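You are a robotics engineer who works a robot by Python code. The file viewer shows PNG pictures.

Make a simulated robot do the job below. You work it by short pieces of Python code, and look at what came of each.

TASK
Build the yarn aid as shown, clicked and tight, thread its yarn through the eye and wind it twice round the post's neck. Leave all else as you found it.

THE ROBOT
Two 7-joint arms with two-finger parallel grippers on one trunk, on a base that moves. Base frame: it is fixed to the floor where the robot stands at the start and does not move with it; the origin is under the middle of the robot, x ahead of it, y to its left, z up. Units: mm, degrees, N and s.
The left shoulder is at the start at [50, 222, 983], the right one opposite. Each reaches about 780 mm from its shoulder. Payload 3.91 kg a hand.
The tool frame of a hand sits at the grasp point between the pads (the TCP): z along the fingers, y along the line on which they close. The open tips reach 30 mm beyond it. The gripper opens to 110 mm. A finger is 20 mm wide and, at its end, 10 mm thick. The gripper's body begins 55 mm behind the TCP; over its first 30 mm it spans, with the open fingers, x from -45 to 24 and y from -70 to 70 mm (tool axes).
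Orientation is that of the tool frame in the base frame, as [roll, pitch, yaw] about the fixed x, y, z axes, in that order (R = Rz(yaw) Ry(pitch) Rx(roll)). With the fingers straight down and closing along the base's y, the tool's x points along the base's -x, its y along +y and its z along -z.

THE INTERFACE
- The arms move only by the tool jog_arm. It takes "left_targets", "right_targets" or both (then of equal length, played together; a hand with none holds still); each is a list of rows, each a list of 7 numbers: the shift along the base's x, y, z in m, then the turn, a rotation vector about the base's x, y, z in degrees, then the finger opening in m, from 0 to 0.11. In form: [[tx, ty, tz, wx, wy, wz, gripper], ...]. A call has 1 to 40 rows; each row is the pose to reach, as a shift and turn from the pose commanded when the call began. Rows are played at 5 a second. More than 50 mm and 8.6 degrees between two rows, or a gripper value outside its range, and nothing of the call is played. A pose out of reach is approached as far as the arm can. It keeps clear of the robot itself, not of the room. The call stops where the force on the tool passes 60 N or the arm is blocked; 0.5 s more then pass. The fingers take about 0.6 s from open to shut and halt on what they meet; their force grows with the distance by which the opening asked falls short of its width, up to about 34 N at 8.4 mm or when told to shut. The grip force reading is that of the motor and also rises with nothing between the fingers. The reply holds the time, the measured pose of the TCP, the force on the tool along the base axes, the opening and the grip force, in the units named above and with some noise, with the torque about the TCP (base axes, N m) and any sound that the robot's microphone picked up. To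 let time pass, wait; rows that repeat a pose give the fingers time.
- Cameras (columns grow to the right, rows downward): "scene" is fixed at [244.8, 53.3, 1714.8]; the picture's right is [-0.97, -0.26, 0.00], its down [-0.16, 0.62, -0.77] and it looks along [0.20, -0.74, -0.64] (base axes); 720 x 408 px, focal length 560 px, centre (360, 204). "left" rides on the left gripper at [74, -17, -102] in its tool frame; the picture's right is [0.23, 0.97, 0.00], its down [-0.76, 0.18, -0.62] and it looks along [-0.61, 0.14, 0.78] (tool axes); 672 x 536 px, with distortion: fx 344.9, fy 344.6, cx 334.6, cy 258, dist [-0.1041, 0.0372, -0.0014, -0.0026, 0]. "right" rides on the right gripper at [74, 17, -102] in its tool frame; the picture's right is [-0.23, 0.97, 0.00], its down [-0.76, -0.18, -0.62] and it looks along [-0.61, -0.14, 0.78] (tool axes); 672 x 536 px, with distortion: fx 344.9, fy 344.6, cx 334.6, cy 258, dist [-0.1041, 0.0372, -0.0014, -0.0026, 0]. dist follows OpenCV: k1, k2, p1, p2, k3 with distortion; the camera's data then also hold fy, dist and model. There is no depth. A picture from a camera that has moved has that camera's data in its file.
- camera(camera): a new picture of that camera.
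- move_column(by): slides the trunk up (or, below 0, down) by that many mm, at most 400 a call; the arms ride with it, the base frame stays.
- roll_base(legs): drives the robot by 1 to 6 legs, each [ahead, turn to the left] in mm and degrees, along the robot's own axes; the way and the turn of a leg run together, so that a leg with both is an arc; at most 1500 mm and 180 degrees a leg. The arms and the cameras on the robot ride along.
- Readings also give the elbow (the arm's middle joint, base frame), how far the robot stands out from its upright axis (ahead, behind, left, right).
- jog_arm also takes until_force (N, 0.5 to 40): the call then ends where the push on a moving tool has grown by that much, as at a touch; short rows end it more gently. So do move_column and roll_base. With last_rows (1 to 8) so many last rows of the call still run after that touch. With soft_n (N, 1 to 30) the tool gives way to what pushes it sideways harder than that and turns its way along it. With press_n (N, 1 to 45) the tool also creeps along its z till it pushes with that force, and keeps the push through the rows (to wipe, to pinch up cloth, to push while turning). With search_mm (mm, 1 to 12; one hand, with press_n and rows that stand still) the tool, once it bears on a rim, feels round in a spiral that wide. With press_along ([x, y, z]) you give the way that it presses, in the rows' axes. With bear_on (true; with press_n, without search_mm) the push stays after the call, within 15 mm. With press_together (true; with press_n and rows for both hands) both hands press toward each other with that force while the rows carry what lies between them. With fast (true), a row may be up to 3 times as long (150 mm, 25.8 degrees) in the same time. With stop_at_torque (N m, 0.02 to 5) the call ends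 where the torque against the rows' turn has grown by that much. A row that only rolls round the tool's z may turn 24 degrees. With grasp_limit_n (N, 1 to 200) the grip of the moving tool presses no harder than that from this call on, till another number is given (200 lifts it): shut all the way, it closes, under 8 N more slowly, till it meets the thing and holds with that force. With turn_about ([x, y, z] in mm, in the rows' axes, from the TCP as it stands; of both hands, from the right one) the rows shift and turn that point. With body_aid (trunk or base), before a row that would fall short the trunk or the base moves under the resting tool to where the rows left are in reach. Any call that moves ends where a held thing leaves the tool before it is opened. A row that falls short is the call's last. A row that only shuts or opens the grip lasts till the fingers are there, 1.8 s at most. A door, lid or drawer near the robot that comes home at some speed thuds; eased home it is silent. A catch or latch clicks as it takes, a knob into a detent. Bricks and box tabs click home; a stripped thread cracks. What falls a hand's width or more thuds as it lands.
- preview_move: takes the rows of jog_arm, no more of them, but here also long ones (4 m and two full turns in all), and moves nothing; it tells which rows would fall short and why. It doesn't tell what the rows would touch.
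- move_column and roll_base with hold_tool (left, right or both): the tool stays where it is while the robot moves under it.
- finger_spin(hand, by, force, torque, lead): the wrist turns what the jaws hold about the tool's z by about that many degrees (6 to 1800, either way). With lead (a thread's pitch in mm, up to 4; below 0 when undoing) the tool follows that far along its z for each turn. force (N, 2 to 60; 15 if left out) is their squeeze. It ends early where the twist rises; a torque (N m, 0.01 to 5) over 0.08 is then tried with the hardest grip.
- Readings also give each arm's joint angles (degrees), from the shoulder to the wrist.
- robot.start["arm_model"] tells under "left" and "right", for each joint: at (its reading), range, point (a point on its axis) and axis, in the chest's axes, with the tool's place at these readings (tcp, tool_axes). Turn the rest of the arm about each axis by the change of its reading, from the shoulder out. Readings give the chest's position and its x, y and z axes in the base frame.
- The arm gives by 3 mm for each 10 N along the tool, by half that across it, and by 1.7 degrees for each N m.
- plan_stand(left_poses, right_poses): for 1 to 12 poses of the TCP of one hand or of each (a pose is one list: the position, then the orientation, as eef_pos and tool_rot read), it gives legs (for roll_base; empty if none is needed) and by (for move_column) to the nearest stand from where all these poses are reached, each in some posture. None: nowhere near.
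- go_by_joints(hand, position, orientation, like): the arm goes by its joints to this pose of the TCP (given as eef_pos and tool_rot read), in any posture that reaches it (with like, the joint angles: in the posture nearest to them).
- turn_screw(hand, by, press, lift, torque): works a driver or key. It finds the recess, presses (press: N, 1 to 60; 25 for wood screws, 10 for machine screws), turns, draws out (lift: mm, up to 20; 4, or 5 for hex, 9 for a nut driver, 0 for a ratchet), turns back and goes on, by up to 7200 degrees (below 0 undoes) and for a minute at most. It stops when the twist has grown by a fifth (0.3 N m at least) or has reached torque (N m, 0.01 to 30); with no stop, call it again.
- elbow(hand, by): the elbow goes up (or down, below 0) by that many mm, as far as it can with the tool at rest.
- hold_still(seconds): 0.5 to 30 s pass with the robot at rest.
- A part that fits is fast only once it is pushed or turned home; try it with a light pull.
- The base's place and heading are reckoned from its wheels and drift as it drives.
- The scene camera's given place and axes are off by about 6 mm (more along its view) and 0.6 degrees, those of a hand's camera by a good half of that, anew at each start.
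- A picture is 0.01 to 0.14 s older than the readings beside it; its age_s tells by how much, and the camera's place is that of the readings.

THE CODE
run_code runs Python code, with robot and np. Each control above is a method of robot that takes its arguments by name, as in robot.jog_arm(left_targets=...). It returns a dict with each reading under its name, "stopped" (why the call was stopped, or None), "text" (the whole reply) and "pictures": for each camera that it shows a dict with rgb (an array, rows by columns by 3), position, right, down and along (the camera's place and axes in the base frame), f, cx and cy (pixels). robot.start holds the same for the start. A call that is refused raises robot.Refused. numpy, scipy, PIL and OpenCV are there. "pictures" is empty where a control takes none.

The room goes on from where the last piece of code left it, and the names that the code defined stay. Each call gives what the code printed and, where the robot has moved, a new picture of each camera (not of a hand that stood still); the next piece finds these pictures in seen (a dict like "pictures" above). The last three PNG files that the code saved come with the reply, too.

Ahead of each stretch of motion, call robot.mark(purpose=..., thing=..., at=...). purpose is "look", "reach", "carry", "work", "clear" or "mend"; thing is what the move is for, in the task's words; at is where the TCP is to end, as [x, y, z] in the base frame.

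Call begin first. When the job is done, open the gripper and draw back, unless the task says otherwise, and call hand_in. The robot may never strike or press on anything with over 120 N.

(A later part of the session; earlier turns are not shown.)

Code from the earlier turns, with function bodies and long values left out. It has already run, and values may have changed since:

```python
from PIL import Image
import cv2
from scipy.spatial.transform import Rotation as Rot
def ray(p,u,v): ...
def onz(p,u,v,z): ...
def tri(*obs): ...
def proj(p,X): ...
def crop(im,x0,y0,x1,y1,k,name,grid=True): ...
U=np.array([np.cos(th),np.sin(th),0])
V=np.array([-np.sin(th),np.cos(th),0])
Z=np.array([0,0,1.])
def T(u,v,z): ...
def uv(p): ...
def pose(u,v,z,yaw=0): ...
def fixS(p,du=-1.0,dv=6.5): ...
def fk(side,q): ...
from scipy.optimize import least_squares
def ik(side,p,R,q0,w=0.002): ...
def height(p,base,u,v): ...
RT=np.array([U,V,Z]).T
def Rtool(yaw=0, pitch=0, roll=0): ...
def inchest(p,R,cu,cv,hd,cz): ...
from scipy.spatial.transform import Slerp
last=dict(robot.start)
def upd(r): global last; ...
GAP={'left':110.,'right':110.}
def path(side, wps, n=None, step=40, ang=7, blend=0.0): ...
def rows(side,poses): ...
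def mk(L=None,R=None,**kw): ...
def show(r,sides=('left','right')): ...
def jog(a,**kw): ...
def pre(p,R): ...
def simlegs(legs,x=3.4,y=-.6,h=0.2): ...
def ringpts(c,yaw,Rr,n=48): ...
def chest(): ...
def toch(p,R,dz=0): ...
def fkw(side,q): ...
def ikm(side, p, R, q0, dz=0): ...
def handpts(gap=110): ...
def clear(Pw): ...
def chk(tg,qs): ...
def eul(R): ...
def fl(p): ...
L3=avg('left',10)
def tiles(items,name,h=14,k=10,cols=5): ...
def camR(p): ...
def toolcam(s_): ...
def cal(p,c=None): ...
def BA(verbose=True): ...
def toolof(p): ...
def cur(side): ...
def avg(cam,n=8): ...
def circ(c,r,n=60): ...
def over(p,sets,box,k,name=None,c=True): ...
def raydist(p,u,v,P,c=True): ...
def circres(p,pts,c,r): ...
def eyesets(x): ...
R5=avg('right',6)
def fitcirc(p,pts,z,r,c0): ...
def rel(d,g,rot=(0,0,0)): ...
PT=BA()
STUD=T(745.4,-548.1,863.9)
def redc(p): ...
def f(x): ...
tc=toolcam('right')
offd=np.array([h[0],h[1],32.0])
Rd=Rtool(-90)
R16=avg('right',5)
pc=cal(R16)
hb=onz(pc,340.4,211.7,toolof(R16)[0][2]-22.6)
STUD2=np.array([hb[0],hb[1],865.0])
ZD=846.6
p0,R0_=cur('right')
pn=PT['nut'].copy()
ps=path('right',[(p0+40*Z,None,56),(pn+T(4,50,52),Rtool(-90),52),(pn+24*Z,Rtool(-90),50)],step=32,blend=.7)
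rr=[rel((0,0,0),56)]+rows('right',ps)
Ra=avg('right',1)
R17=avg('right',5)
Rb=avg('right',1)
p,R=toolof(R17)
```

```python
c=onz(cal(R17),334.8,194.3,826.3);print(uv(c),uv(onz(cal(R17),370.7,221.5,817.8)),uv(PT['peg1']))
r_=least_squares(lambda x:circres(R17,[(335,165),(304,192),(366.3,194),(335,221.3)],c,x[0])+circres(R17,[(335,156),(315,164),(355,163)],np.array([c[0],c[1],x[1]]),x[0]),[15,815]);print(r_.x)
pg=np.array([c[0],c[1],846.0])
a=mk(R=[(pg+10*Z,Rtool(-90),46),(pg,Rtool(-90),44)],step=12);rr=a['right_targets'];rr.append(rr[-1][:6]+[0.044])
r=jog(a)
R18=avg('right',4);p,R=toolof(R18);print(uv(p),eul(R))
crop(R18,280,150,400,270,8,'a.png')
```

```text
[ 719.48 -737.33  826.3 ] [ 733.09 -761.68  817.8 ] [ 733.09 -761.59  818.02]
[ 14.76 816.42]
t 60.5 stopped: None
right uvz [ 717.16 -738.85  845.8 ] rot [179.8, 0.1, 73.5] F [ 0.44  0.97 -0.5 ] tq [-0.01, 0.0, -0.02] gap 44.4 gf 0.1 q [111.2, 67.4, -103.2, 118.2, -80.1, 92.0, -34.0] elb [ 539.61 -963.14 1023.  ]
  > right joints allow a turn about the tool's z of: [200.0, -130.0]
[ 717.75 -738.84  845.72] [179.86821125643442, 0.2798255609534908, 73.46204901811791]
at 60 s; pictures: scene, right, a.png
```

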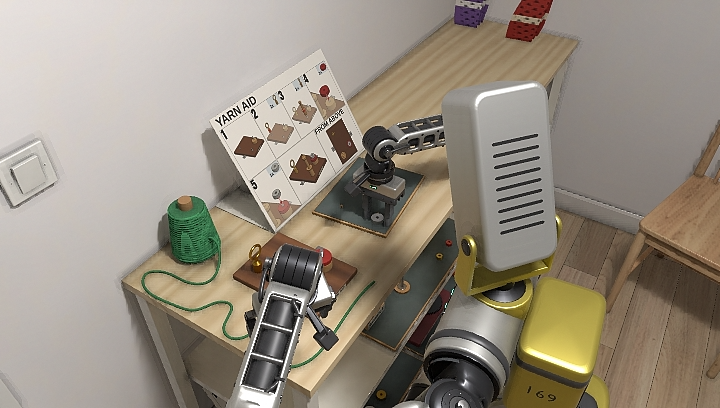

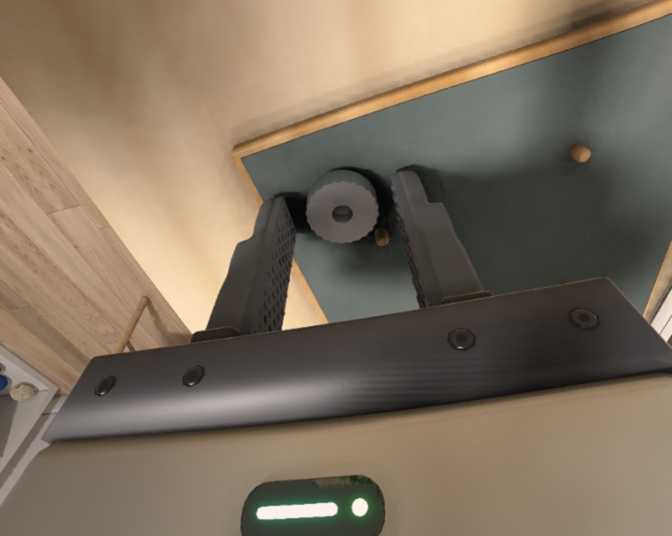

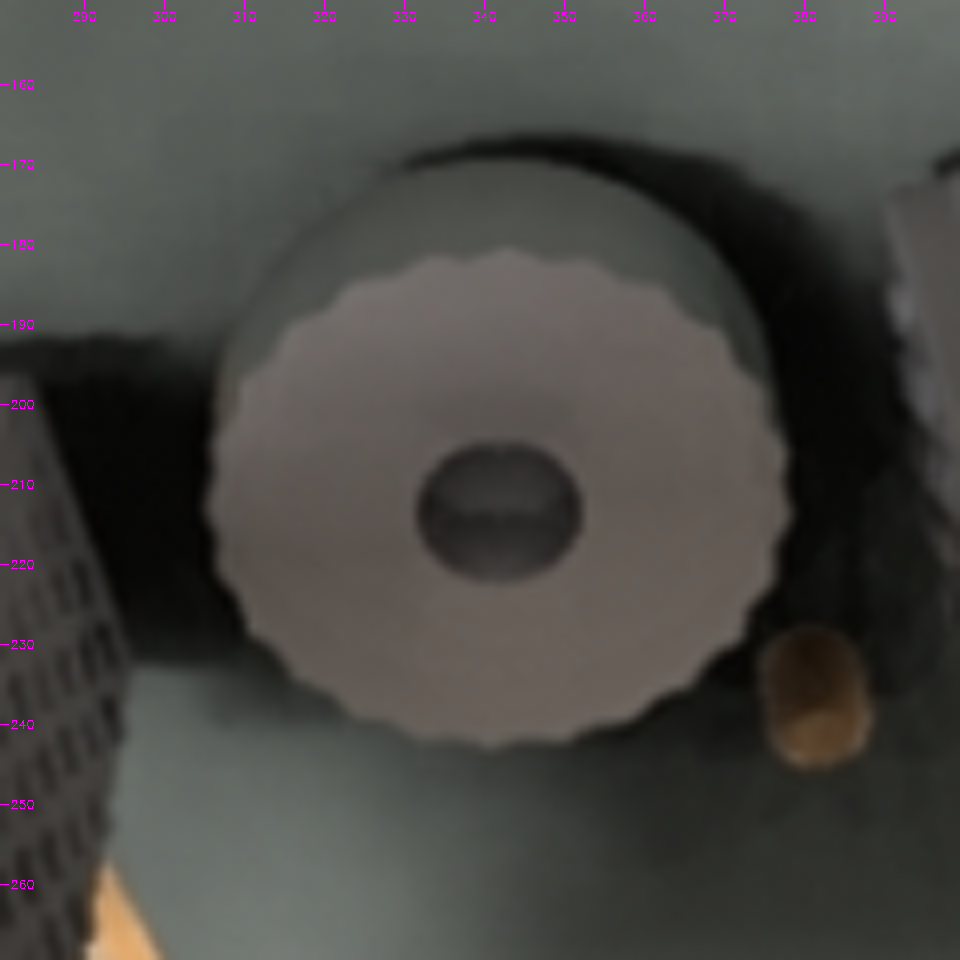

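```python
print('nut in tool',onz(cal(tc),341.9,213.5,19.4))
print('plate',onz(cal(tc),92,356,-55),onz(cal(tc),608,279,-55))
r=jog({'right_targets':[rel((0.7,0.9,0),44),rel((0.7,0.9,0),0)]})
R19=avg('right',4);p0,R0_=toolof(R19);print(uv(p0),eul(R0_))
def darkhole(p,u,v,rad=13):
    g=p['rgb'].astype(float).mean(2);ys,xs=np.mgrid[:g.shape[0],:g.shape[1]];d=np.hypot(xs-u,ys-v)
    bg=np.median(g[(d>rad)&(d<rad+3)]);m=(d<rad)&(g<bg*0.82);return xs[m].mean(),ys[m].mean(),m.sum()
hh=darkhole(R19,341,215);print(hh,darkhole(R18,342,213))
h=onz(cal(tc),hh[0],hh[1],p0[2]-826.3);print(h)
offn=np.array([h[0],h[1],p0[2]-811.3])
if 25<r['right_finger_gap']<31:
    ph=STUD2+7*Z-Rd@offn
    robot.mark(purpose='carry',thing='nut',at=fl(ph))
    r=jog(mk(R=[(p0+40*Z,None,0),(ph+T(-6,-50,14),Rd,0),(ph+6*Z,Rd,0),(ph,Rd,0)],step=30,blend=.6))
    R20=avg('right',6);p,R=toolof(R20);print(uv(p),eul(R),uv(p+R@offn-STUD2))
    c=uv(STUD2)
    over(R20,[circ(STUD2,3.8,24),circ(T(c[0],c[1],ZD),22),circ(T(c[0],c[1],817),22)],(270,110,420,270),6,'a.png')
```

```text
nut in tool [ 1.33  1.1  19.4 ]
plate [ 21.1  -56.63 -55.  ] [ 20.45  57.13 -55.  ]
t 61.5 stopped: None
right uvz [ 717.13 -737.71  845.5 ] rot [179.8, 0.1, 73.5] F [-0.22  0.04 -0.4 ] tq [0.01, 0.0, -0.04] gap 29.1 gf 34.0 q [111.1, 67.2, -103.2, 117.9, -80.1, 91.9, -34.0] elb [ 539.79 -965.81 1022.  ]
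  > right joints allow a turn about the tool's z of: [200.0, -130.0]
[ 718.54 -737.75  846.65] [179.8823540537111, 0.22435433822435932, 73.43607121249372]
(np.float64(340.45704467353954), np.float64(214.3298969072165), np.int64(291)) (np.float64(341.99006622516555), np.float64(213.33443708609272), np.int64(302))
[ 0.5   0.32 20.35]
t 63.8 stopped: None
right uvz [ 746.89 -547.39  906.9 ] rot [179.8, -0.3, 73.4] F [-0.73 -0.01  1.3 ] tq [0.02, 0.02, -0.01] gap 29.1 gf 33.9 q [114.2, 30.2, -98.9, 98.8, -69.0, 90.0, -16.8] elb [ 645.53 -818.87 1085.3 ]
  > right joints allow a turn about the tool's z of: [210.0, -160.0]
[ 747.79 -548.52  906.56] [179.83615487593238, -0.30149901926785644, 73.39514853408143] [ 1.9  -0.67  6.21]
at 64 s; pictures: scene, right, a.png
```

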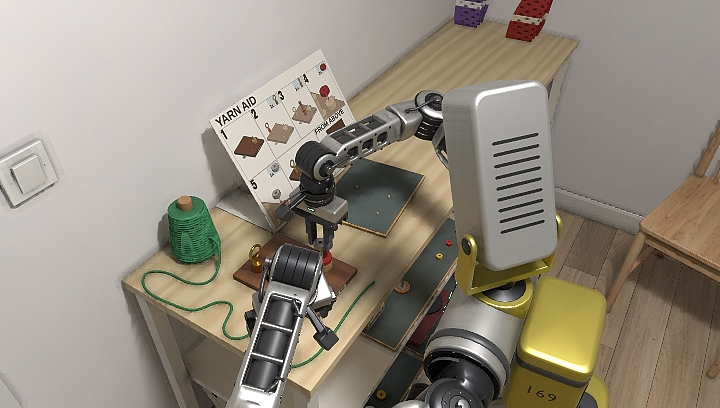

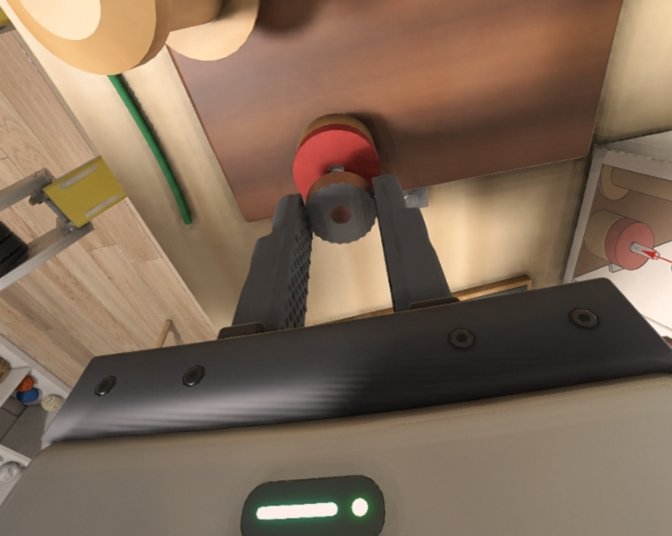

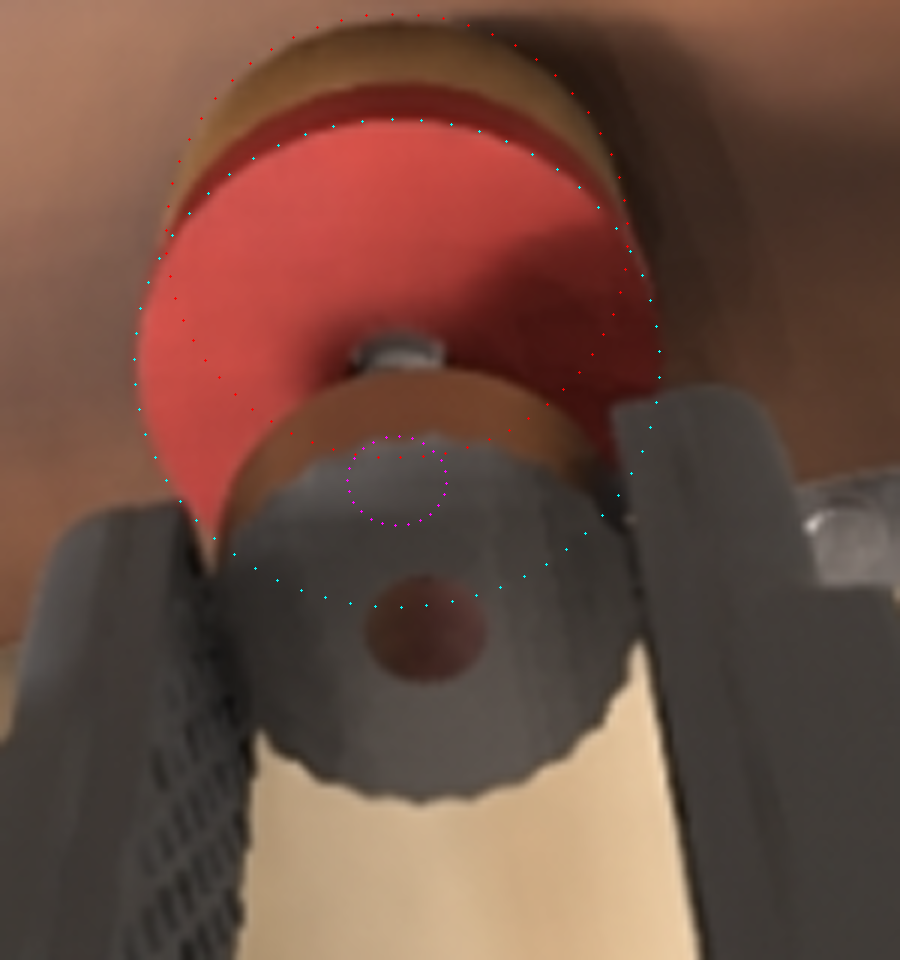

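```python
p0,_=cur('right')
robot.mark(purpose='work',thing='nut',at=fl(p0+T(-1.5,0.6,-12)))
rr=[rel((-1.4,0.6,-z),0,rot=(0.1,0.1,0)) for z in (2,4,6,8,10,13,16,19,22)]
r=jog({'right_targets':rr},until_force=4)
p,R=cur('right');print(uv(p),uv(p-p0),uv(p+R@offn-STUD2),eul(R))
R21=avg('right',5);crop(R21,280,130,400,260,7,'a.png')
```

```text
t 66.5 stopped: stopped in row 9 (right hand): the force on the tool changed by as much as was asked; the commanded pose now lies on the row's line, as far along as the tool got
right uvz [ 744.92 -547.77  885.3 ] rot [179.8, -0.3, 73.4] F [-0.13 -0.25  0.3 ] tq [-0.02, -0.02, 0.01] gap 29.1 gf 34.1 q [112.2, 30.6, -99.9, 100.7, -71.2, 87.9, -15.8] elb [ 649.64 -823.48 1077.9 ]
  > right joints allow a turn about the tool's z of: [210.0, -160.0]
  > stopped in row 9 (right hand): the force on the tool changed by as much as was asked; the commanded pose now lies on the row's line, as far along as the tool got
[ 745.11 -547.52  885.77] [ -2.68   1.   -20.79] [ -0.81   0.29 -14.58] [179.8929629009644, -0.23154480335398894, 73.35791950878964]
at 66 s; pictures: scene, right, a.png
```

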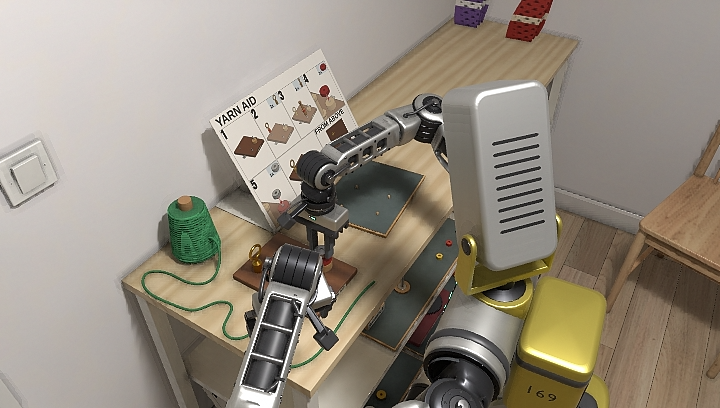

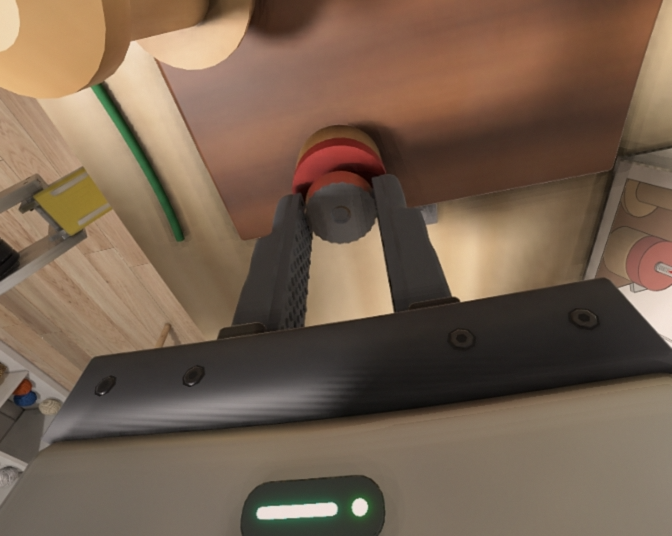

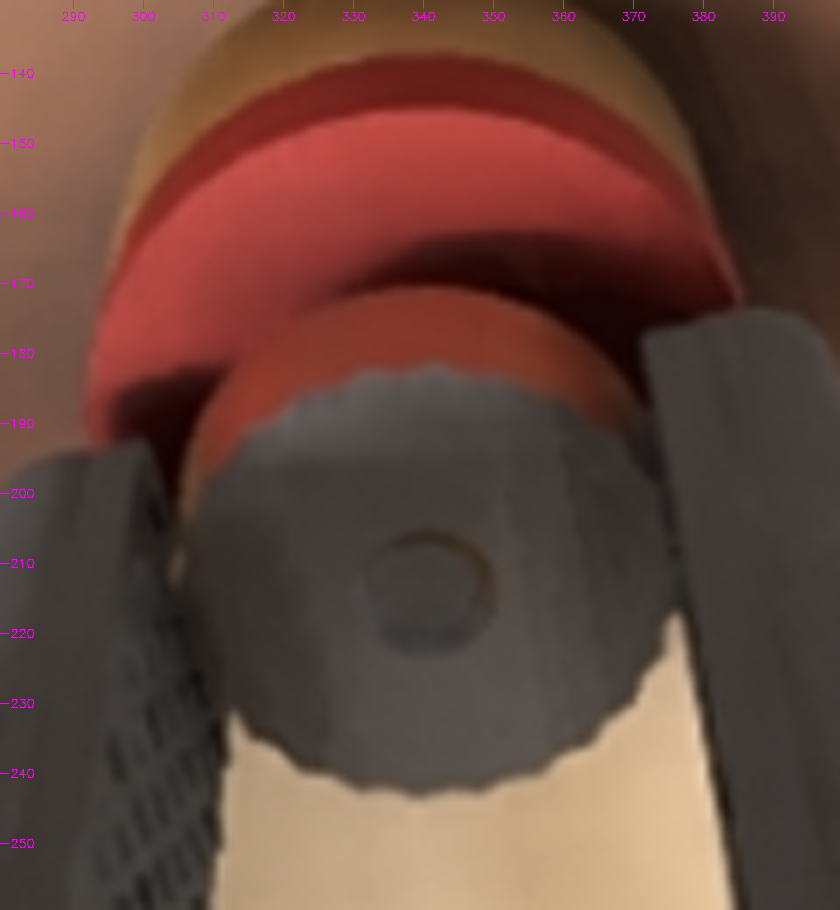

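```python
robot.mark(purpose='work',thing='nut',at=fl(cur('right')[0]-4*Z))
r=upd(robot.finger_spin(hand='right',by=1440,force=15,torque=0.3,lead=1.5));show(r,['right'])
GAP['right']=r['right_finger_gap']
R22=avg('right',5);p,R=toolof(R22);print(uv(p),eul(R));crop(R22,270,130,420,270,7,'a.png')
```

```text
t 125.2 stopped: None
right uvz [ 743.61 -545.87  881.4 ] rot [-179.4, 0.0, -110.7] F [0.21 0.69 0.9 ] tq [-0.01, -0.01, -0.02] gap 45.4 gf 0.0 q [96.1, 30.4, -80.4, 101.1, -82.9, 101.2, 171.9] elb [ 665.8  -818.18 1008.5 ]
  > fingers rolled: 1090.0
  > strokes: 7
[ 745.77 -547.84  880.92] [-179.4317632627135, 0.03254599975833049, -110.7295610594762]
at 125 s; pictures: scene, right, a.png
```

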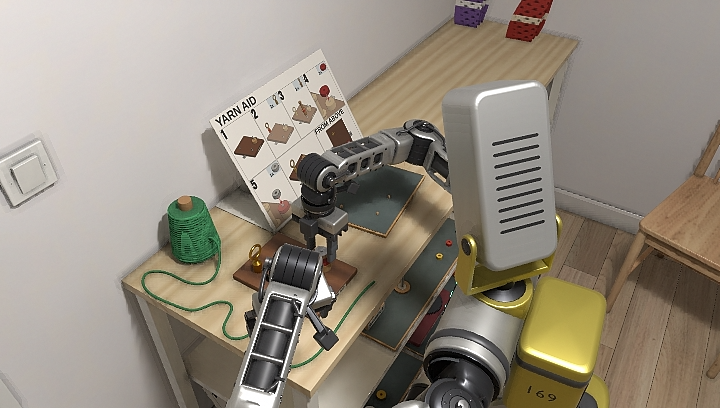

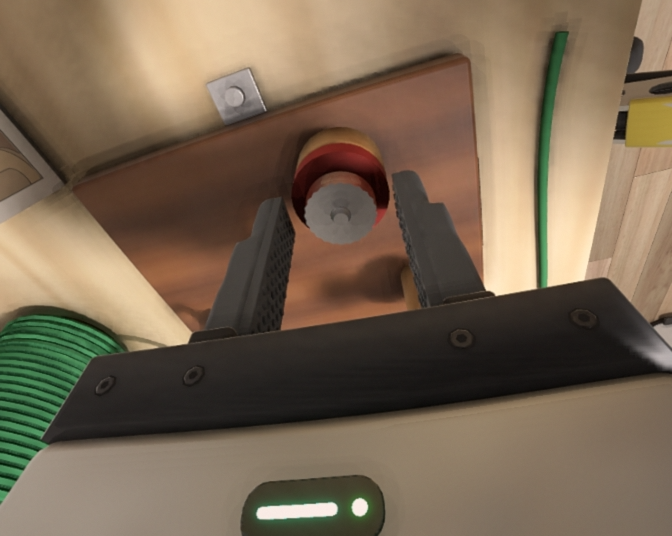

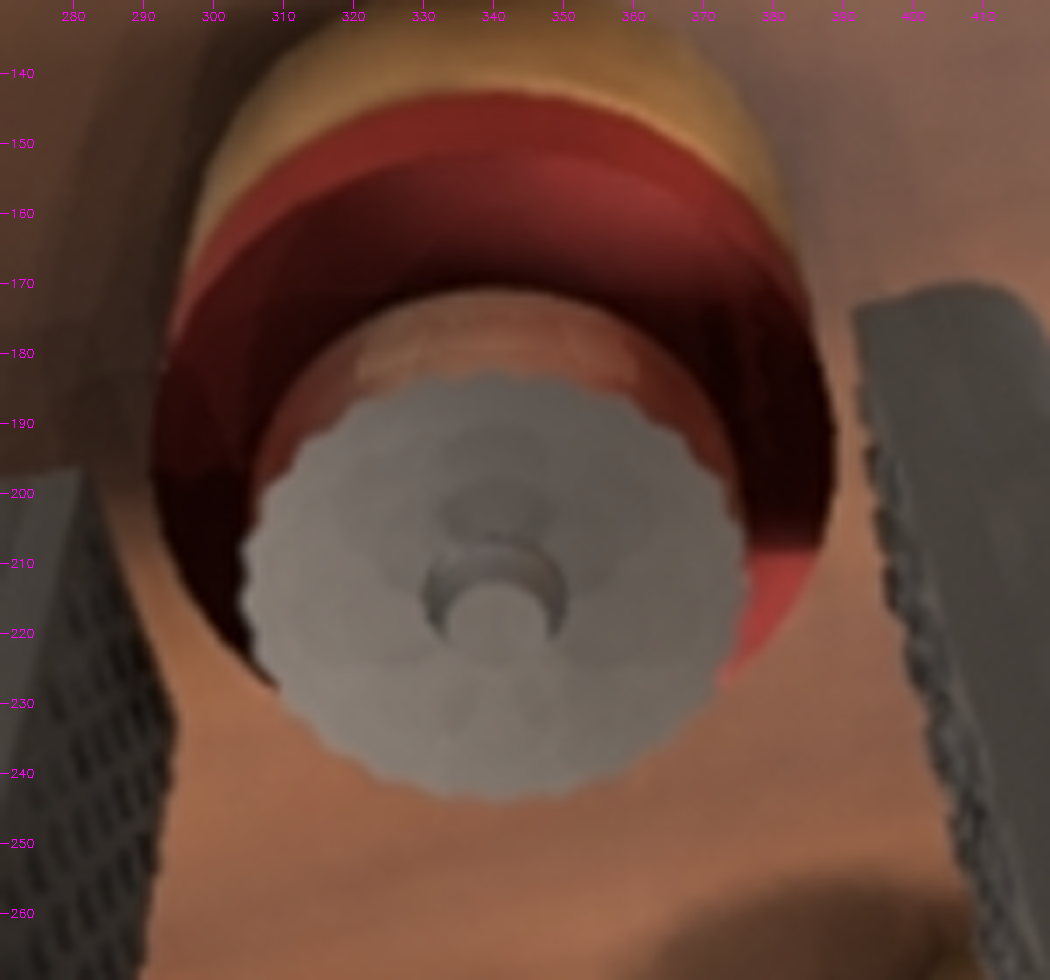

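```python
print(r['text'][-200:])
r=upd(robot.finger_spin(hand='right',by=540,force=15,torque=0.3,lead=1.4));show(r,['right'])
GAP['right']=r['right_finger_gap']
R23=avg('right',5);p,R=toolof(R23);print(uv(p),eul(R));crop(R23,270,130,420,270,7,'a.png')
```

```text
8.8, -10.6]
stands out: [482.0, 293.0, 527.0, 418.0]
chest position: [155.8, -567.9, 979.4]
chest axes: [[0.983, -0.1835, 0.0], [0.1835, 0.983, 0.0], [0.0, 0.0, 1.0]]
fingers rolled: 1090.0
strokes: 7
t 175.1 stopped: None
right uvz [ 744.93 -546.1   880.8 ] rot [179.8, 0.1, 69.2] F [ 0.3  -0.64  0.  ] tq [0.01, 0.02, -0.04] gap 45.4 gf 0.1 q [88.8, 29.0, -71.4, 100.9, -87.9, 107.8, -7.7] elb [ 668.57 -810.77  980.6 ]
  > fingers rolled: 540.0
  > strokes: 5
[ 745.85 -546.91  880.46] [179.76690631691963, 0.020141703002425067, 69.36658138259351]
at 175 s; pictures: scene, right, a.png
```

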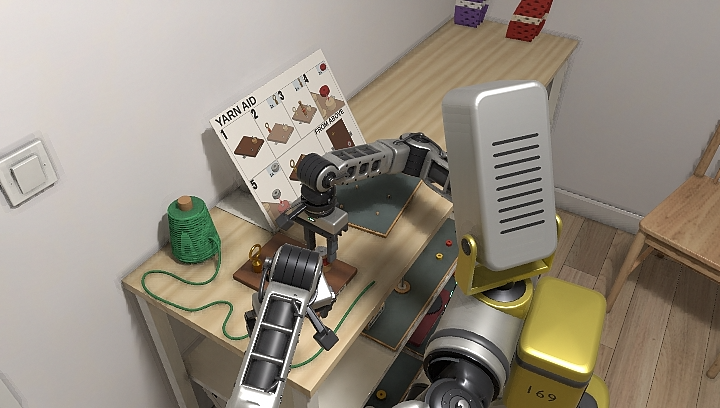

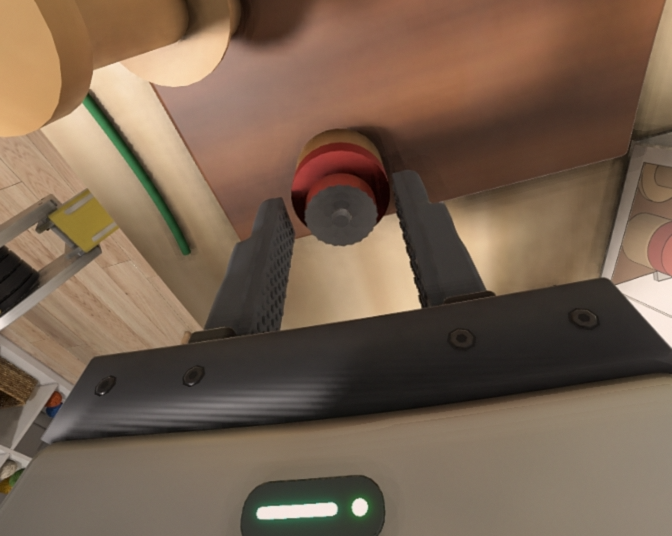

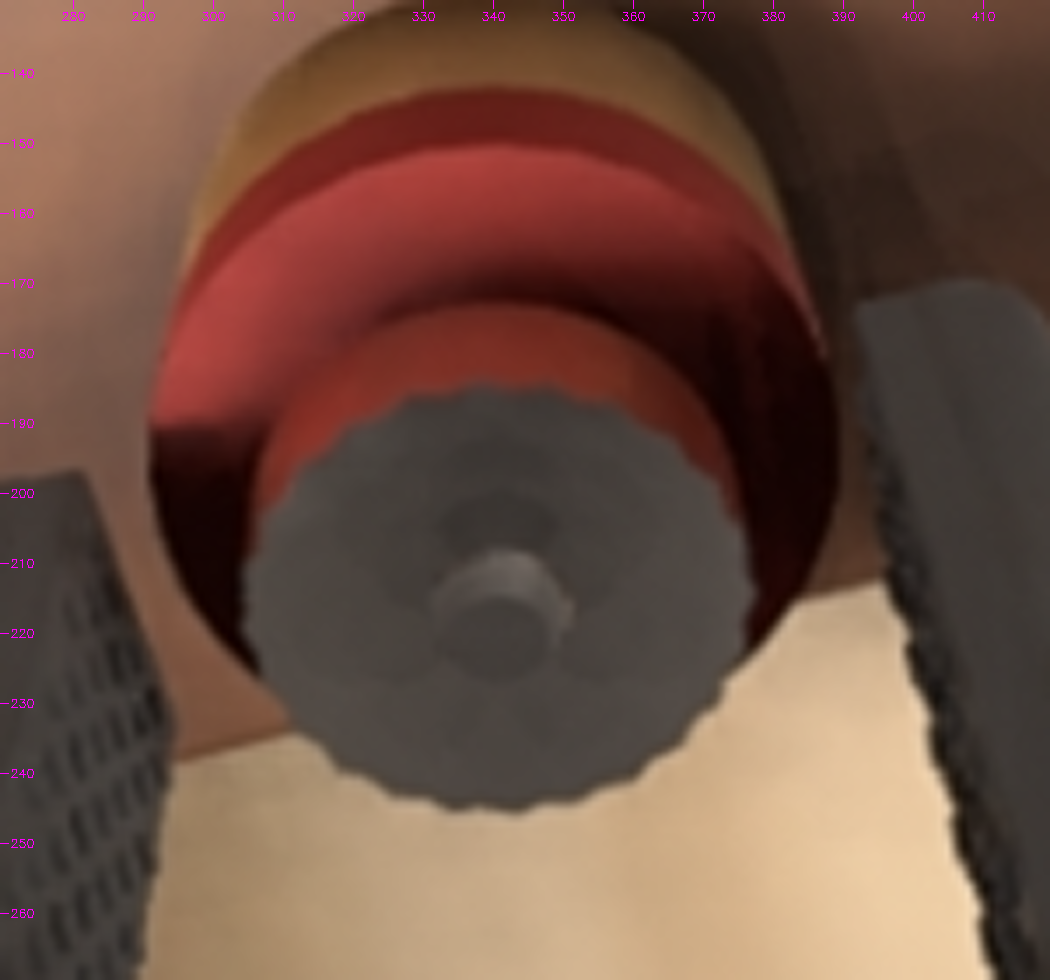

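```python
print(r['text'][-120:])
def edgefit(p,c,r,angs,span=2.0):
    # refine radial edge along a horizontal circle; returns image points
    g=p['rgb'].astype(np.float32);pc=cal(p);out=[]
    for t in np.radians(angs):
        d=np.cos(t)*U+np.sin(t)*V;ss=np.linspace(-span,span,41);px=proj(pc,c+np.outer(r+ss,d)).astype(np.float32)
        v=cv2.remap(g,px[:,0][None],px[:,1][None],cv2.INTER_CUBIC)[0];gr=np.linalg.norm(v[4:]-v[:-4],axis=1);i=gr.argmax()
        if gr[i]>4 and 0<i<len(gr)-1: out.append(tuple(px[i+2]))
    return out
c=uv(STUD2)
for nm,p,camang in[('R21',R21,80),('R22',R22,-100),('R23',R23,76)]:
    z0={'R21':865.4,'R22':861.3,'R23':861.5}[nm]
    hp={'R21':(340.5,214.4),'R22':(340.3,215),'R23':(340.8,216.5)}[nm]
    cn=onz(cal(p),*hp,z0)
    N=edgefit(p,cn,14.8,list(range(camang-50,camang+51,5))+list(range(camang+130,camang+231,5)),1.2)
    cd=np.array([cn[0],cn[1],ZD]);D=edgefit(p,cd,22,range(camang-50,camang+51,5),2.0)
    rn=least_squares(lambda x:circres(p,N,T(x[0],x[1],z0),x[2]),[c[0],c[1],14.8]);
    rd=least_squares(lambda x:circres(p,D,T(rn.x[0],rn.x[1],x[0]),22.0),[ZD])
    print(nm,'nut',rn.x,len(N),np.std(rn.fun).round(2),'nut top - disc top',z0-rd.x[0],len(D),np.std(rd.fun).round(2))
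Image.fromarray(np.hstack([cv2.resize(p['rgb'][190:245,312:370],None,fx=8,fy=8,interpolation=cv2.INTER_CUBIC) for p in(R21,R22,R23)])).save('a.png')
S5=avg('scene',8);crop(S5,300,235,350,285,16,'b.png')
```

```text
67.9, 979.4]
chest axes: [[0.983, -0.1835, 0.0], [0.1835, 0.983, 0.0], [0.0, 0.0, 1.0]]
fingers rolled: 540.0
strokes: 5
R21 nut [ 745.49 -546.99   14.65] 42 0.17 nut top - disc top 19.973341951056227 19 0.42
R22 nut [ 745.67 -548.46   14.64] 42 0.18 nut top - disc top 13.551564876610314 17 0.65
R23 nut [ 746.22 -546.82   14.59] 42 0.16 nut top - disc top 16.09636210273925 17 0.29
at 175 s; pictures: a.png, b.png
```

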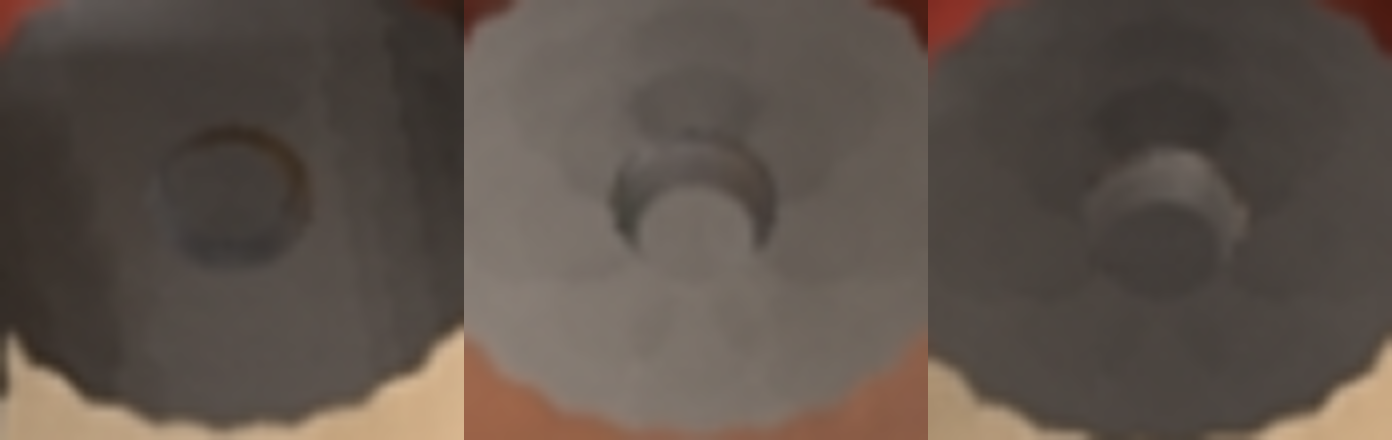

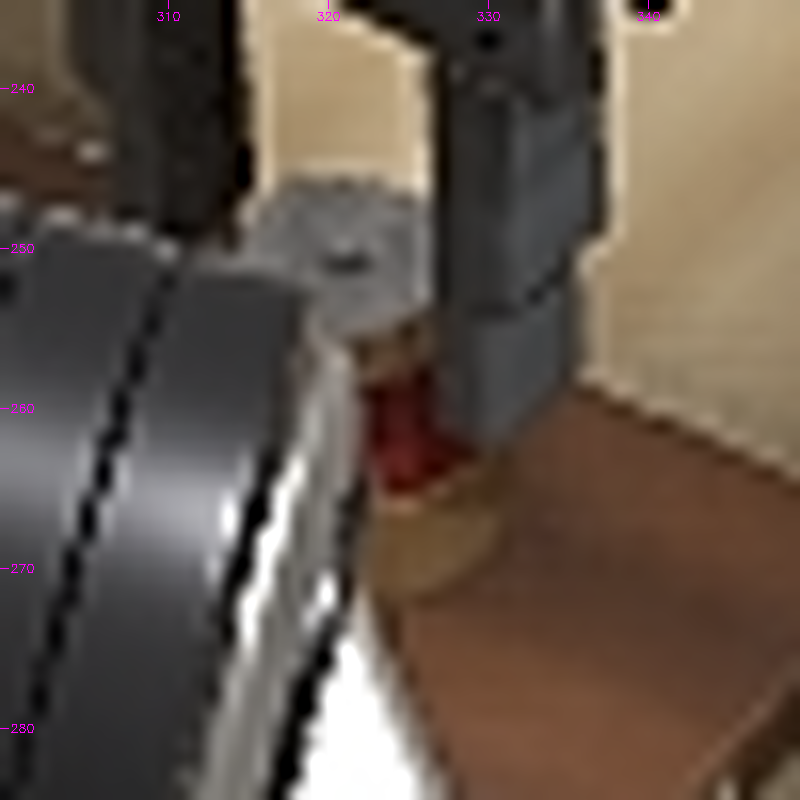

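```python
def knurl(p,z0=861.4,hp=(340.8,216.5)):
    cn=onz(cal(p),*hp,z0);camang=int(np.degrees(np.arctan2(*(uv(p['position']-cn)[[1,0]]))))
    angs=list(np.arange(camang-45,camang+45,1.))+list(np.arange(camang+135,camang+225,1.))
    N=edgefit(p,cn,14.7,angs,1.0);P=np.array([uv(onz(cal(p),*q_,z0))[:2] for q_ in N])
    s=least_squares(lambda x:np.linalg.norm(P-x[:2],axis=1)-x[2],[*uv(cn)[:2],14.6]);a=np.arctan2(*(P-s.x[:2]).T[::-1])
    out={n:np.sum(s.fun*np.exp(1j*n*a))/len(a) for n in range(16,34)};n=max(out,key=lambda k:abs(out[k]))
    return n,round(abs(out[n]),3),round(np.degrees(np.angle(out[24]))/24,1)
for nm,p,z0,hp in[('R21',R21,865.4,(340.5,214.4)),('R22',R22,861.4,(340.3,215)),('R23',R23,861.4,(340.8,216.5))]: print(nm,knurl(p,z0,hp))
robot.mark(purpose='work',thing='nut',at=fl(cur('right')[0]))
r=jog({'right_targets':[rel((0,0,0),0)]},grasp_limit_n=200)
r=jog({'right_targets':[rel((0,0,0),0,rot=(0,0,-a_)) for a_ in(2,4,6,8,10,12,14,16,18,20,20,20)]},stop_at_torque=0.3)
R24=avg('right',5);p,R=toolof(R24);print(uv(p),eul(R),knurl(R24));crop(R24,270,130,420,270,7,'a.png')
```

```text
R21 (24, np.float64(0.094), np.float64(0.6))
R22 (24, np.float64(0.101), np.float64(-0.5))
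R23 (24, np.float64(0.1), np.float64(2.4))
t 175.9 stopped: None
right uvz [ 744.9 -546.   880.8] rot [179.8, 0.1, 69.3] F [0.41 0.02 0.2 ] tq [-0.03, 0.01, 0.01] gap 28.2 gf 33.7 q [88.8, 29.0, -71.4, 100.9, -87.9, 107.8, -7.7] elb [ 668.57 -810.77  980.6 ]
  > right joints allow a turn about the tool's z of: [180.0, -160.0]
t 176.8 stopped: stopped in row 3 (right hand): the torque grew by the amount asked; the commanded pose is now the measured one
right uvz [ 744.9 -546.   880.8] rot [179.7, -0.1, 68.0] F [ 0.4 -0.3  0.2] tq [0.05, 0.01, -0.03] gap 28.1 gf 34.0 q [91.3, 29.4, -73.8, 100.7, -85.9, 106.2, -6.7] elb [ 666.4  -814.66  988.7 ]
  > right joints allow a turn about the tool's z of: [180.0, -160.0]
  > stopped in row 3 (right hand): the torque grew by the amount asked; the commanded pose is now the measured one
[ 744.89 -546.99  880.84] [179.6952775954508, -0.05756803647130416, 68.25907150517469] (24, np.float64(0.111), np.float64(0.8))
at 177 s; pictures: scene, right, a.png
```

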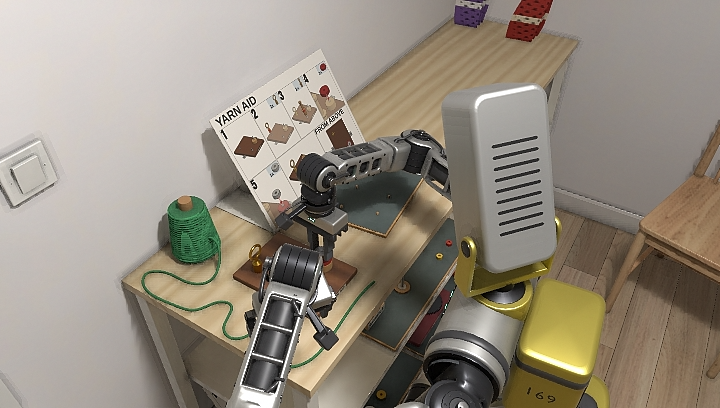

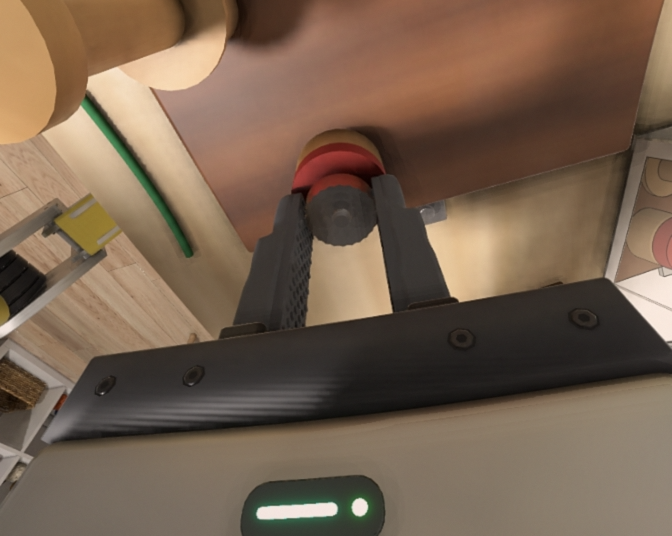

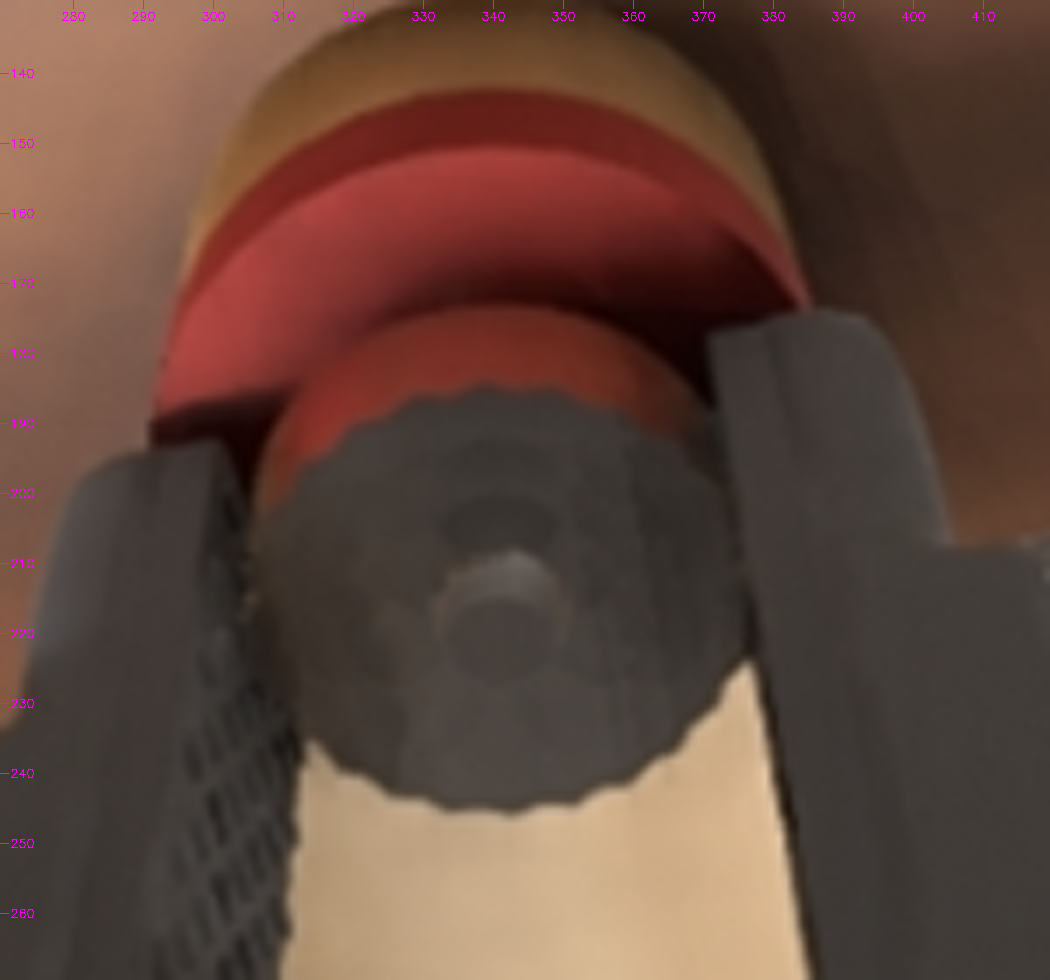

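```python
r=jog({'right_targets':[rel((0,0,0),0,rot=(0,0,-a_)) for a_ in(1,2,2,2,2)]})
R25=avg('right',5);p,R=toolof(R25);print(uv(p),eul(R),knurl(R25))
```

```text
t 177.8 stopped: None
right uvz [ 744.9 -546.   880.8] rot [179.7, -0.1, 67.1] F [0.84 0.67 0.3 ] tq [-0.02, 0.06, 0.31] gap 28.1 gf 33.2 q [91.0, 29.7, -74.7, 101.1, -86.3, 105.2, -5.8] elb [ 663.53 -813.44  992.9 ]
  > right joints allow a turn about the tool's z of: [180.0, -160.0]
[ 745.43 -548.04  881.12] [179.83514112058367, 0.05657706854623126, 67.17020078111048] (24, np.float64(0.104), np.float64(-0.5))
at 178 s; pictures: scene
```

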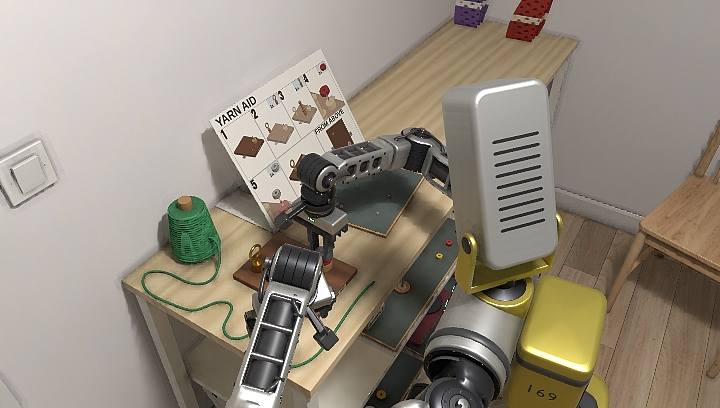

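```python
r=jog({'right_targets':[rel((0,0,0),0,rot=(0,0,-a_)) for a_ in(1,2,3,4,5,6,7,8,9,10,10,10,10)]},stop_at_torque=0.14)
R26=avg('right',5);p,R=toolof(R26);print(uv(p),eul(R),knurl(R26))
```

```text
t 179.3 stopped: stopped in row 4 (right hand): the torque grew by the amount asked; the commanded pose is now the measured one
right uvz [ 745.   -545.97  880.8 ] rot [179.8, -0.1, 64.4] F [0.12 0.98 0.7 ] tq [-0.01, -0.12, 0.03] gap 28.2 gf 34.1 q [95.4, 30.4, -79.8, 100.9, -83.1, 101.6, -3.5] elb [ 666.59 -818.05 1008.7 ]
  > right joints allow a turn about the tool's z of: [180.0, -160.0]
  > stopped in row 4 (right hand): the torque grew by the amount asked; the commanded pose is now the measured one
[ 745.41 -546.71  881.2 ] [179.82097871574967, -0.03778035234367757, 64.49175314417981] (24, np.float64(0.096), np.float64(-2.8))
at 179 s; pictures: scene
```

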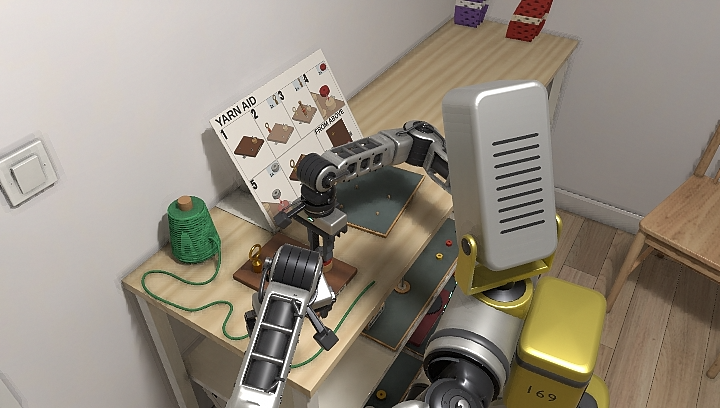

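```python
def green(p):
    im=p['rgb'].astype(int);return (im[...,1]>im[...,0]*1.25+4)&(im[...,1]>im[...,2]*1.08+2)
m=green(R22);pc=cal(R22)
for y in range(34,290,20):
    xs=np.nonzero(m[y,500:600])[0]+500
    if len(xs): a_,b_=uv(onz(pc,xs.min()-.5,y,804)),uv(onz(pc,xs.max()+.5,y,804));print(y,((a_+b_)/2)[:2],np.linalg.norm(a_-b_).round(1))
L11=avg('left',6)
pts=[(73,134.5),(110,127),(160,103),(210,76),(260,56),(300,52),(340,64),(362,88),(364,110),(348,130),(322,146),(314,160),(324,174),(350,179),(385,181),(400,195),(392,212),(368,223),(358,233),(372,244),(405,250),(422,266),(431,288),(416,302),(397,296),(384,278),(360,268),(338,276)]
Y=np.array([uv(onz(cal(L3),*q_,804)) for q_ in pts]);print(Y[:,:2].round().tolist(),np.linalg.norm(np.diff(Y,axis=0),axis=1).sum())
def RB(alpha,rho):
    a,r=np.radians([alpha,rho]);z=np.array([np.cos(a),np.sin(a)*np.sin(r),-np.sin(a)*np.cos(r)]);x=np.array([1.,0,0])-z*z[0];x/=np.linalg.norm(x)
    return RT@np.array([x,np.cross(z,x),z]).T
def tcp(G,R,gz): return G-R[:,2]*gz
qr=np.array(last['right_joint angles']);ql=np.array(last['left_joint angles'])
for al,rho in[(60,35),(60,45),(65,40)]:
    R=RB(al,rho)
    for back in(22,90):
        q,e,m_=ikm('right',tcp(T(838,-463,870),R,back),R,qr);print('B',al,rho,back,q.round(),round(e,1),round(m_))
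for nm,G,R in[('pick',T(634,-532,804),Rtool(85)),('up',T(630,-400,900),Rtool(60)),('mid',T(780,-360,920),Rtool(20,0,-20)),('pre',T(915,-463,872),Rtool(0,0,-45)),('in',T(872,-463,872),Rtool(0,0,-45))]:
    q,e,m_=ikm('left',tcp(G,R,27),R,ql);print('A',nm,q.round(),round(e,1),round(m_),uv(fkw('left',q)[2][3]).round(),uv(fkw('left',q)[2][5]).round())
```

```text
34 [ 631.82 -578.49] 5.6
54 [ 633.46 -570.62] 5.8
74 [ 634.77 -562.09] 6.0
94 [ 635.94 -552.94] 5.7
114 [ 636.66 -543.04] 5.3
134 [ 637.15 -532.39] 5.5
154 [ 637.08 -520.83] 5.8
174 [ 637.25 -508.49] 5.4
194 [ 636.46 -494.93] 5.6
214 [ 635.23 -480.13] 5.2
234 [ 634.14 -464.09] 5.5
254 [ 632.52 -446.43] 5.0
274 [ 631.   -427.05] 5.3
[[631.0, -579.0], [637.0, -535.0], [634.0, -470.0], [629.0, -414.0], [628.0, -369.0], [635.0, -341.0], [652.0, -317.0], [674.0, -307.0], [693.0, -311.0], [708.0, -330.0], [718.0, -358.0], [731.0, -371.0], [750.0, -369.0], [764.0, -346.0], [775.0, -314.0], [799.0, -304.0], [824.0, -318.0], [836.0, -349.0], [852.0, -366.0], [879.0, -355.0], [902.0, -318.0], [947.0, -303.0], [1016.0, -299.0], [1062.0, -329.0], [1033.0, -355.0], [969.0, -361.0], [933.0, -387.0], [948.0, -426.0]] 1007.9304275787847
B 60 35 22 [  79.   34.  -69.  108. -119.   69.   89.] 0.0 36
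B 60 35 90 [  83.   40.  -64.  117. -111.   75.   91.] 0.0 27
B 60 45 22 [  73.   38.  -66.  111. -120.   59.   91.] 0.0 33
B 60 45 90 [  77.   47.  -62.  120. -112.   63.   92.] 0.0 24
B 65 40 22 [  79.   36.  -69.  106. -111.   62.   84.] 0.0 38
B 65 40 90 [  83.   44.  -65.  114. -103.   68.   85.] 0.0 30
A pick [ 136.   -8. -122.  103.  137.  -53.  159.] 0.0 13 [ 556. -306. 1183.] [ 634. -532. 1021.]
A up [124.  29. -99. 116. 121. -85. 137.] 0.0 28 [ 549. -123. 1132.] [ 630. -400. 1117.]
A mid [105.  36. -85.  91. 109. -85.  71.] 0.0 30 [ 563.  -87. 1050.] [ 755. -290. 1124.]
A pre [ 93.   3. -85.  26. 130. -82.  16.] 0.0 24 [ 635. -244. 1000.] [ 915. -310. 1025.]
A in [ 87.  16. -73.  56. 117. -77.  31.] 0.0 38 [ 621. -177.  972.] [ 872. -310. 1025.]
at 179 s; pictures: none, as the robot has not moved
```

```python
RBc=RB(60,40)
p0,R0_=cur('right')
robot.mark(purpose='clear',thing='nut',at=fl(p0+35*Z))
r=jog({'right_targets':[rel((0,0,0),46),rel((0,0,14),46),rel((2,-4,34),46)]})
Ry=Rtool(89)
a=mk(L=[(T(628,-400,965),Rtool(35,8),60),(T(636,-520,915),Rtool(85),34),(T(637,-535,872),Ry,30)],
     R=[(T(790,-600,945),Slerp([0,1],Rot.from_matrix([R0_,RBc]))(0.35).as_matrix(),40),(T(820,-640,960),RBc,30),(T(820,-640,960),RBc,30)],step=36,ang=7.5,blend=1)
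print(len(a['left_targets']),robot.preview_move(**a)['text'])
def sweep(side,rr,gap=None):
    p0,R0_=cur(side);out=[]
    for x in rr: out.append((p0+np.array(x[:3])*1000,Rot.from_rotvec(np.radians(x[3:6])).as_matrix()@R0_,x[6]*1000))
    return out
def obst(Pw):
    Q=np.stack([Pw@U,Pw@V,Pw[:,2]],1)
    def cyl(u,v,r,zt): return np.hypot(np.maximum(np.hypot(Q[:,0]-u,Q[:,1]-v)-r,0),np.maximum(Q[:,2]-zt,0)).min()
    ring=np.hypot(np.hypot(Q[:,1]+462.9,Q[:,2]-871.7)-15.3,Q[:,0]-855.4).min()-3
    n=np.array([-264,150.]);n/=np.linalg.norm(n);dc=np.hypot(np.maximum((Q[:,[0,2]]-[906,801])@n,0),np.maximum(Q[:,1]+583,0))
    return dict(post=round(min(cyl(715.3,-462.6,14,937),cyl(715.3,-462.6,21,862))),nut=round(min(cyl(745.8,-547.4,15,865),cyl(745.8,-547.4,22,847))),eye=round(min(ring,cyl(855.4,-462.9,10,848))),spool=round(min(cyl(1030,-455,50,930),cyl(1030,-455,60,860),cyl(1030,-455,15,948))),card=round(dc.min()),z=round(Q[:,2].min()))
def report(a):
    W={}
    for s_ in('left','right'):
        if s_+'_targets' in a:
            W[s_]=[p+handpts(g)@R.T for p,R,g in sweep(s_,a[s_+'_targets'])];os_=[obst(w) for w in W[s_]];print(s_,{k:min(o[k] for o in os_) for k in os_[0]})
    from scipy.spatial.distance import cdist
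    for s_ in('left','right'):
        if s_ not in W: p,R=cur(s_);W[s_]=[p+handpts(GAP[s_])@R.T]*len(list(a.values())[0])
    print('hands',[round(cdist(x,y).min()) for x,y in zip(W['left'],W['right'])])
report(a)
```

```text
t 180.6 stopped: None
right uvz [ 746.57 -550.83  915.7 ] rot [179.7, -0.1, 64.4] F [-0.24 -0.59  0.1 ] tq [-0.03, 0.0, 0.01] gap 46.2 gf 0.0 q [102.1, 30.6, -82.0, 98.4, -77.6, 102.1, -5.2] elb [ 658.52 -818.29 1039.9 ]
  > right joints allow a turn about the tool's z of: [180.0, -160.0]
18 every row is in reach
left {'post': 16, 'nut': 59, 'eye': 152, 'spool': 273, 'card': 234, 'z': 842}
right {'post': 65, 'nut': 26, 'eye': 100, 'spool': 174, 'card': 116, 'z': 890}
hands [143, 148, 152, 153, 152, 151, 150, 149, 150, 139, 124, 110, 97, 87, 77, 72, 67, 68]
at 181 s; pictures: scene, right
```

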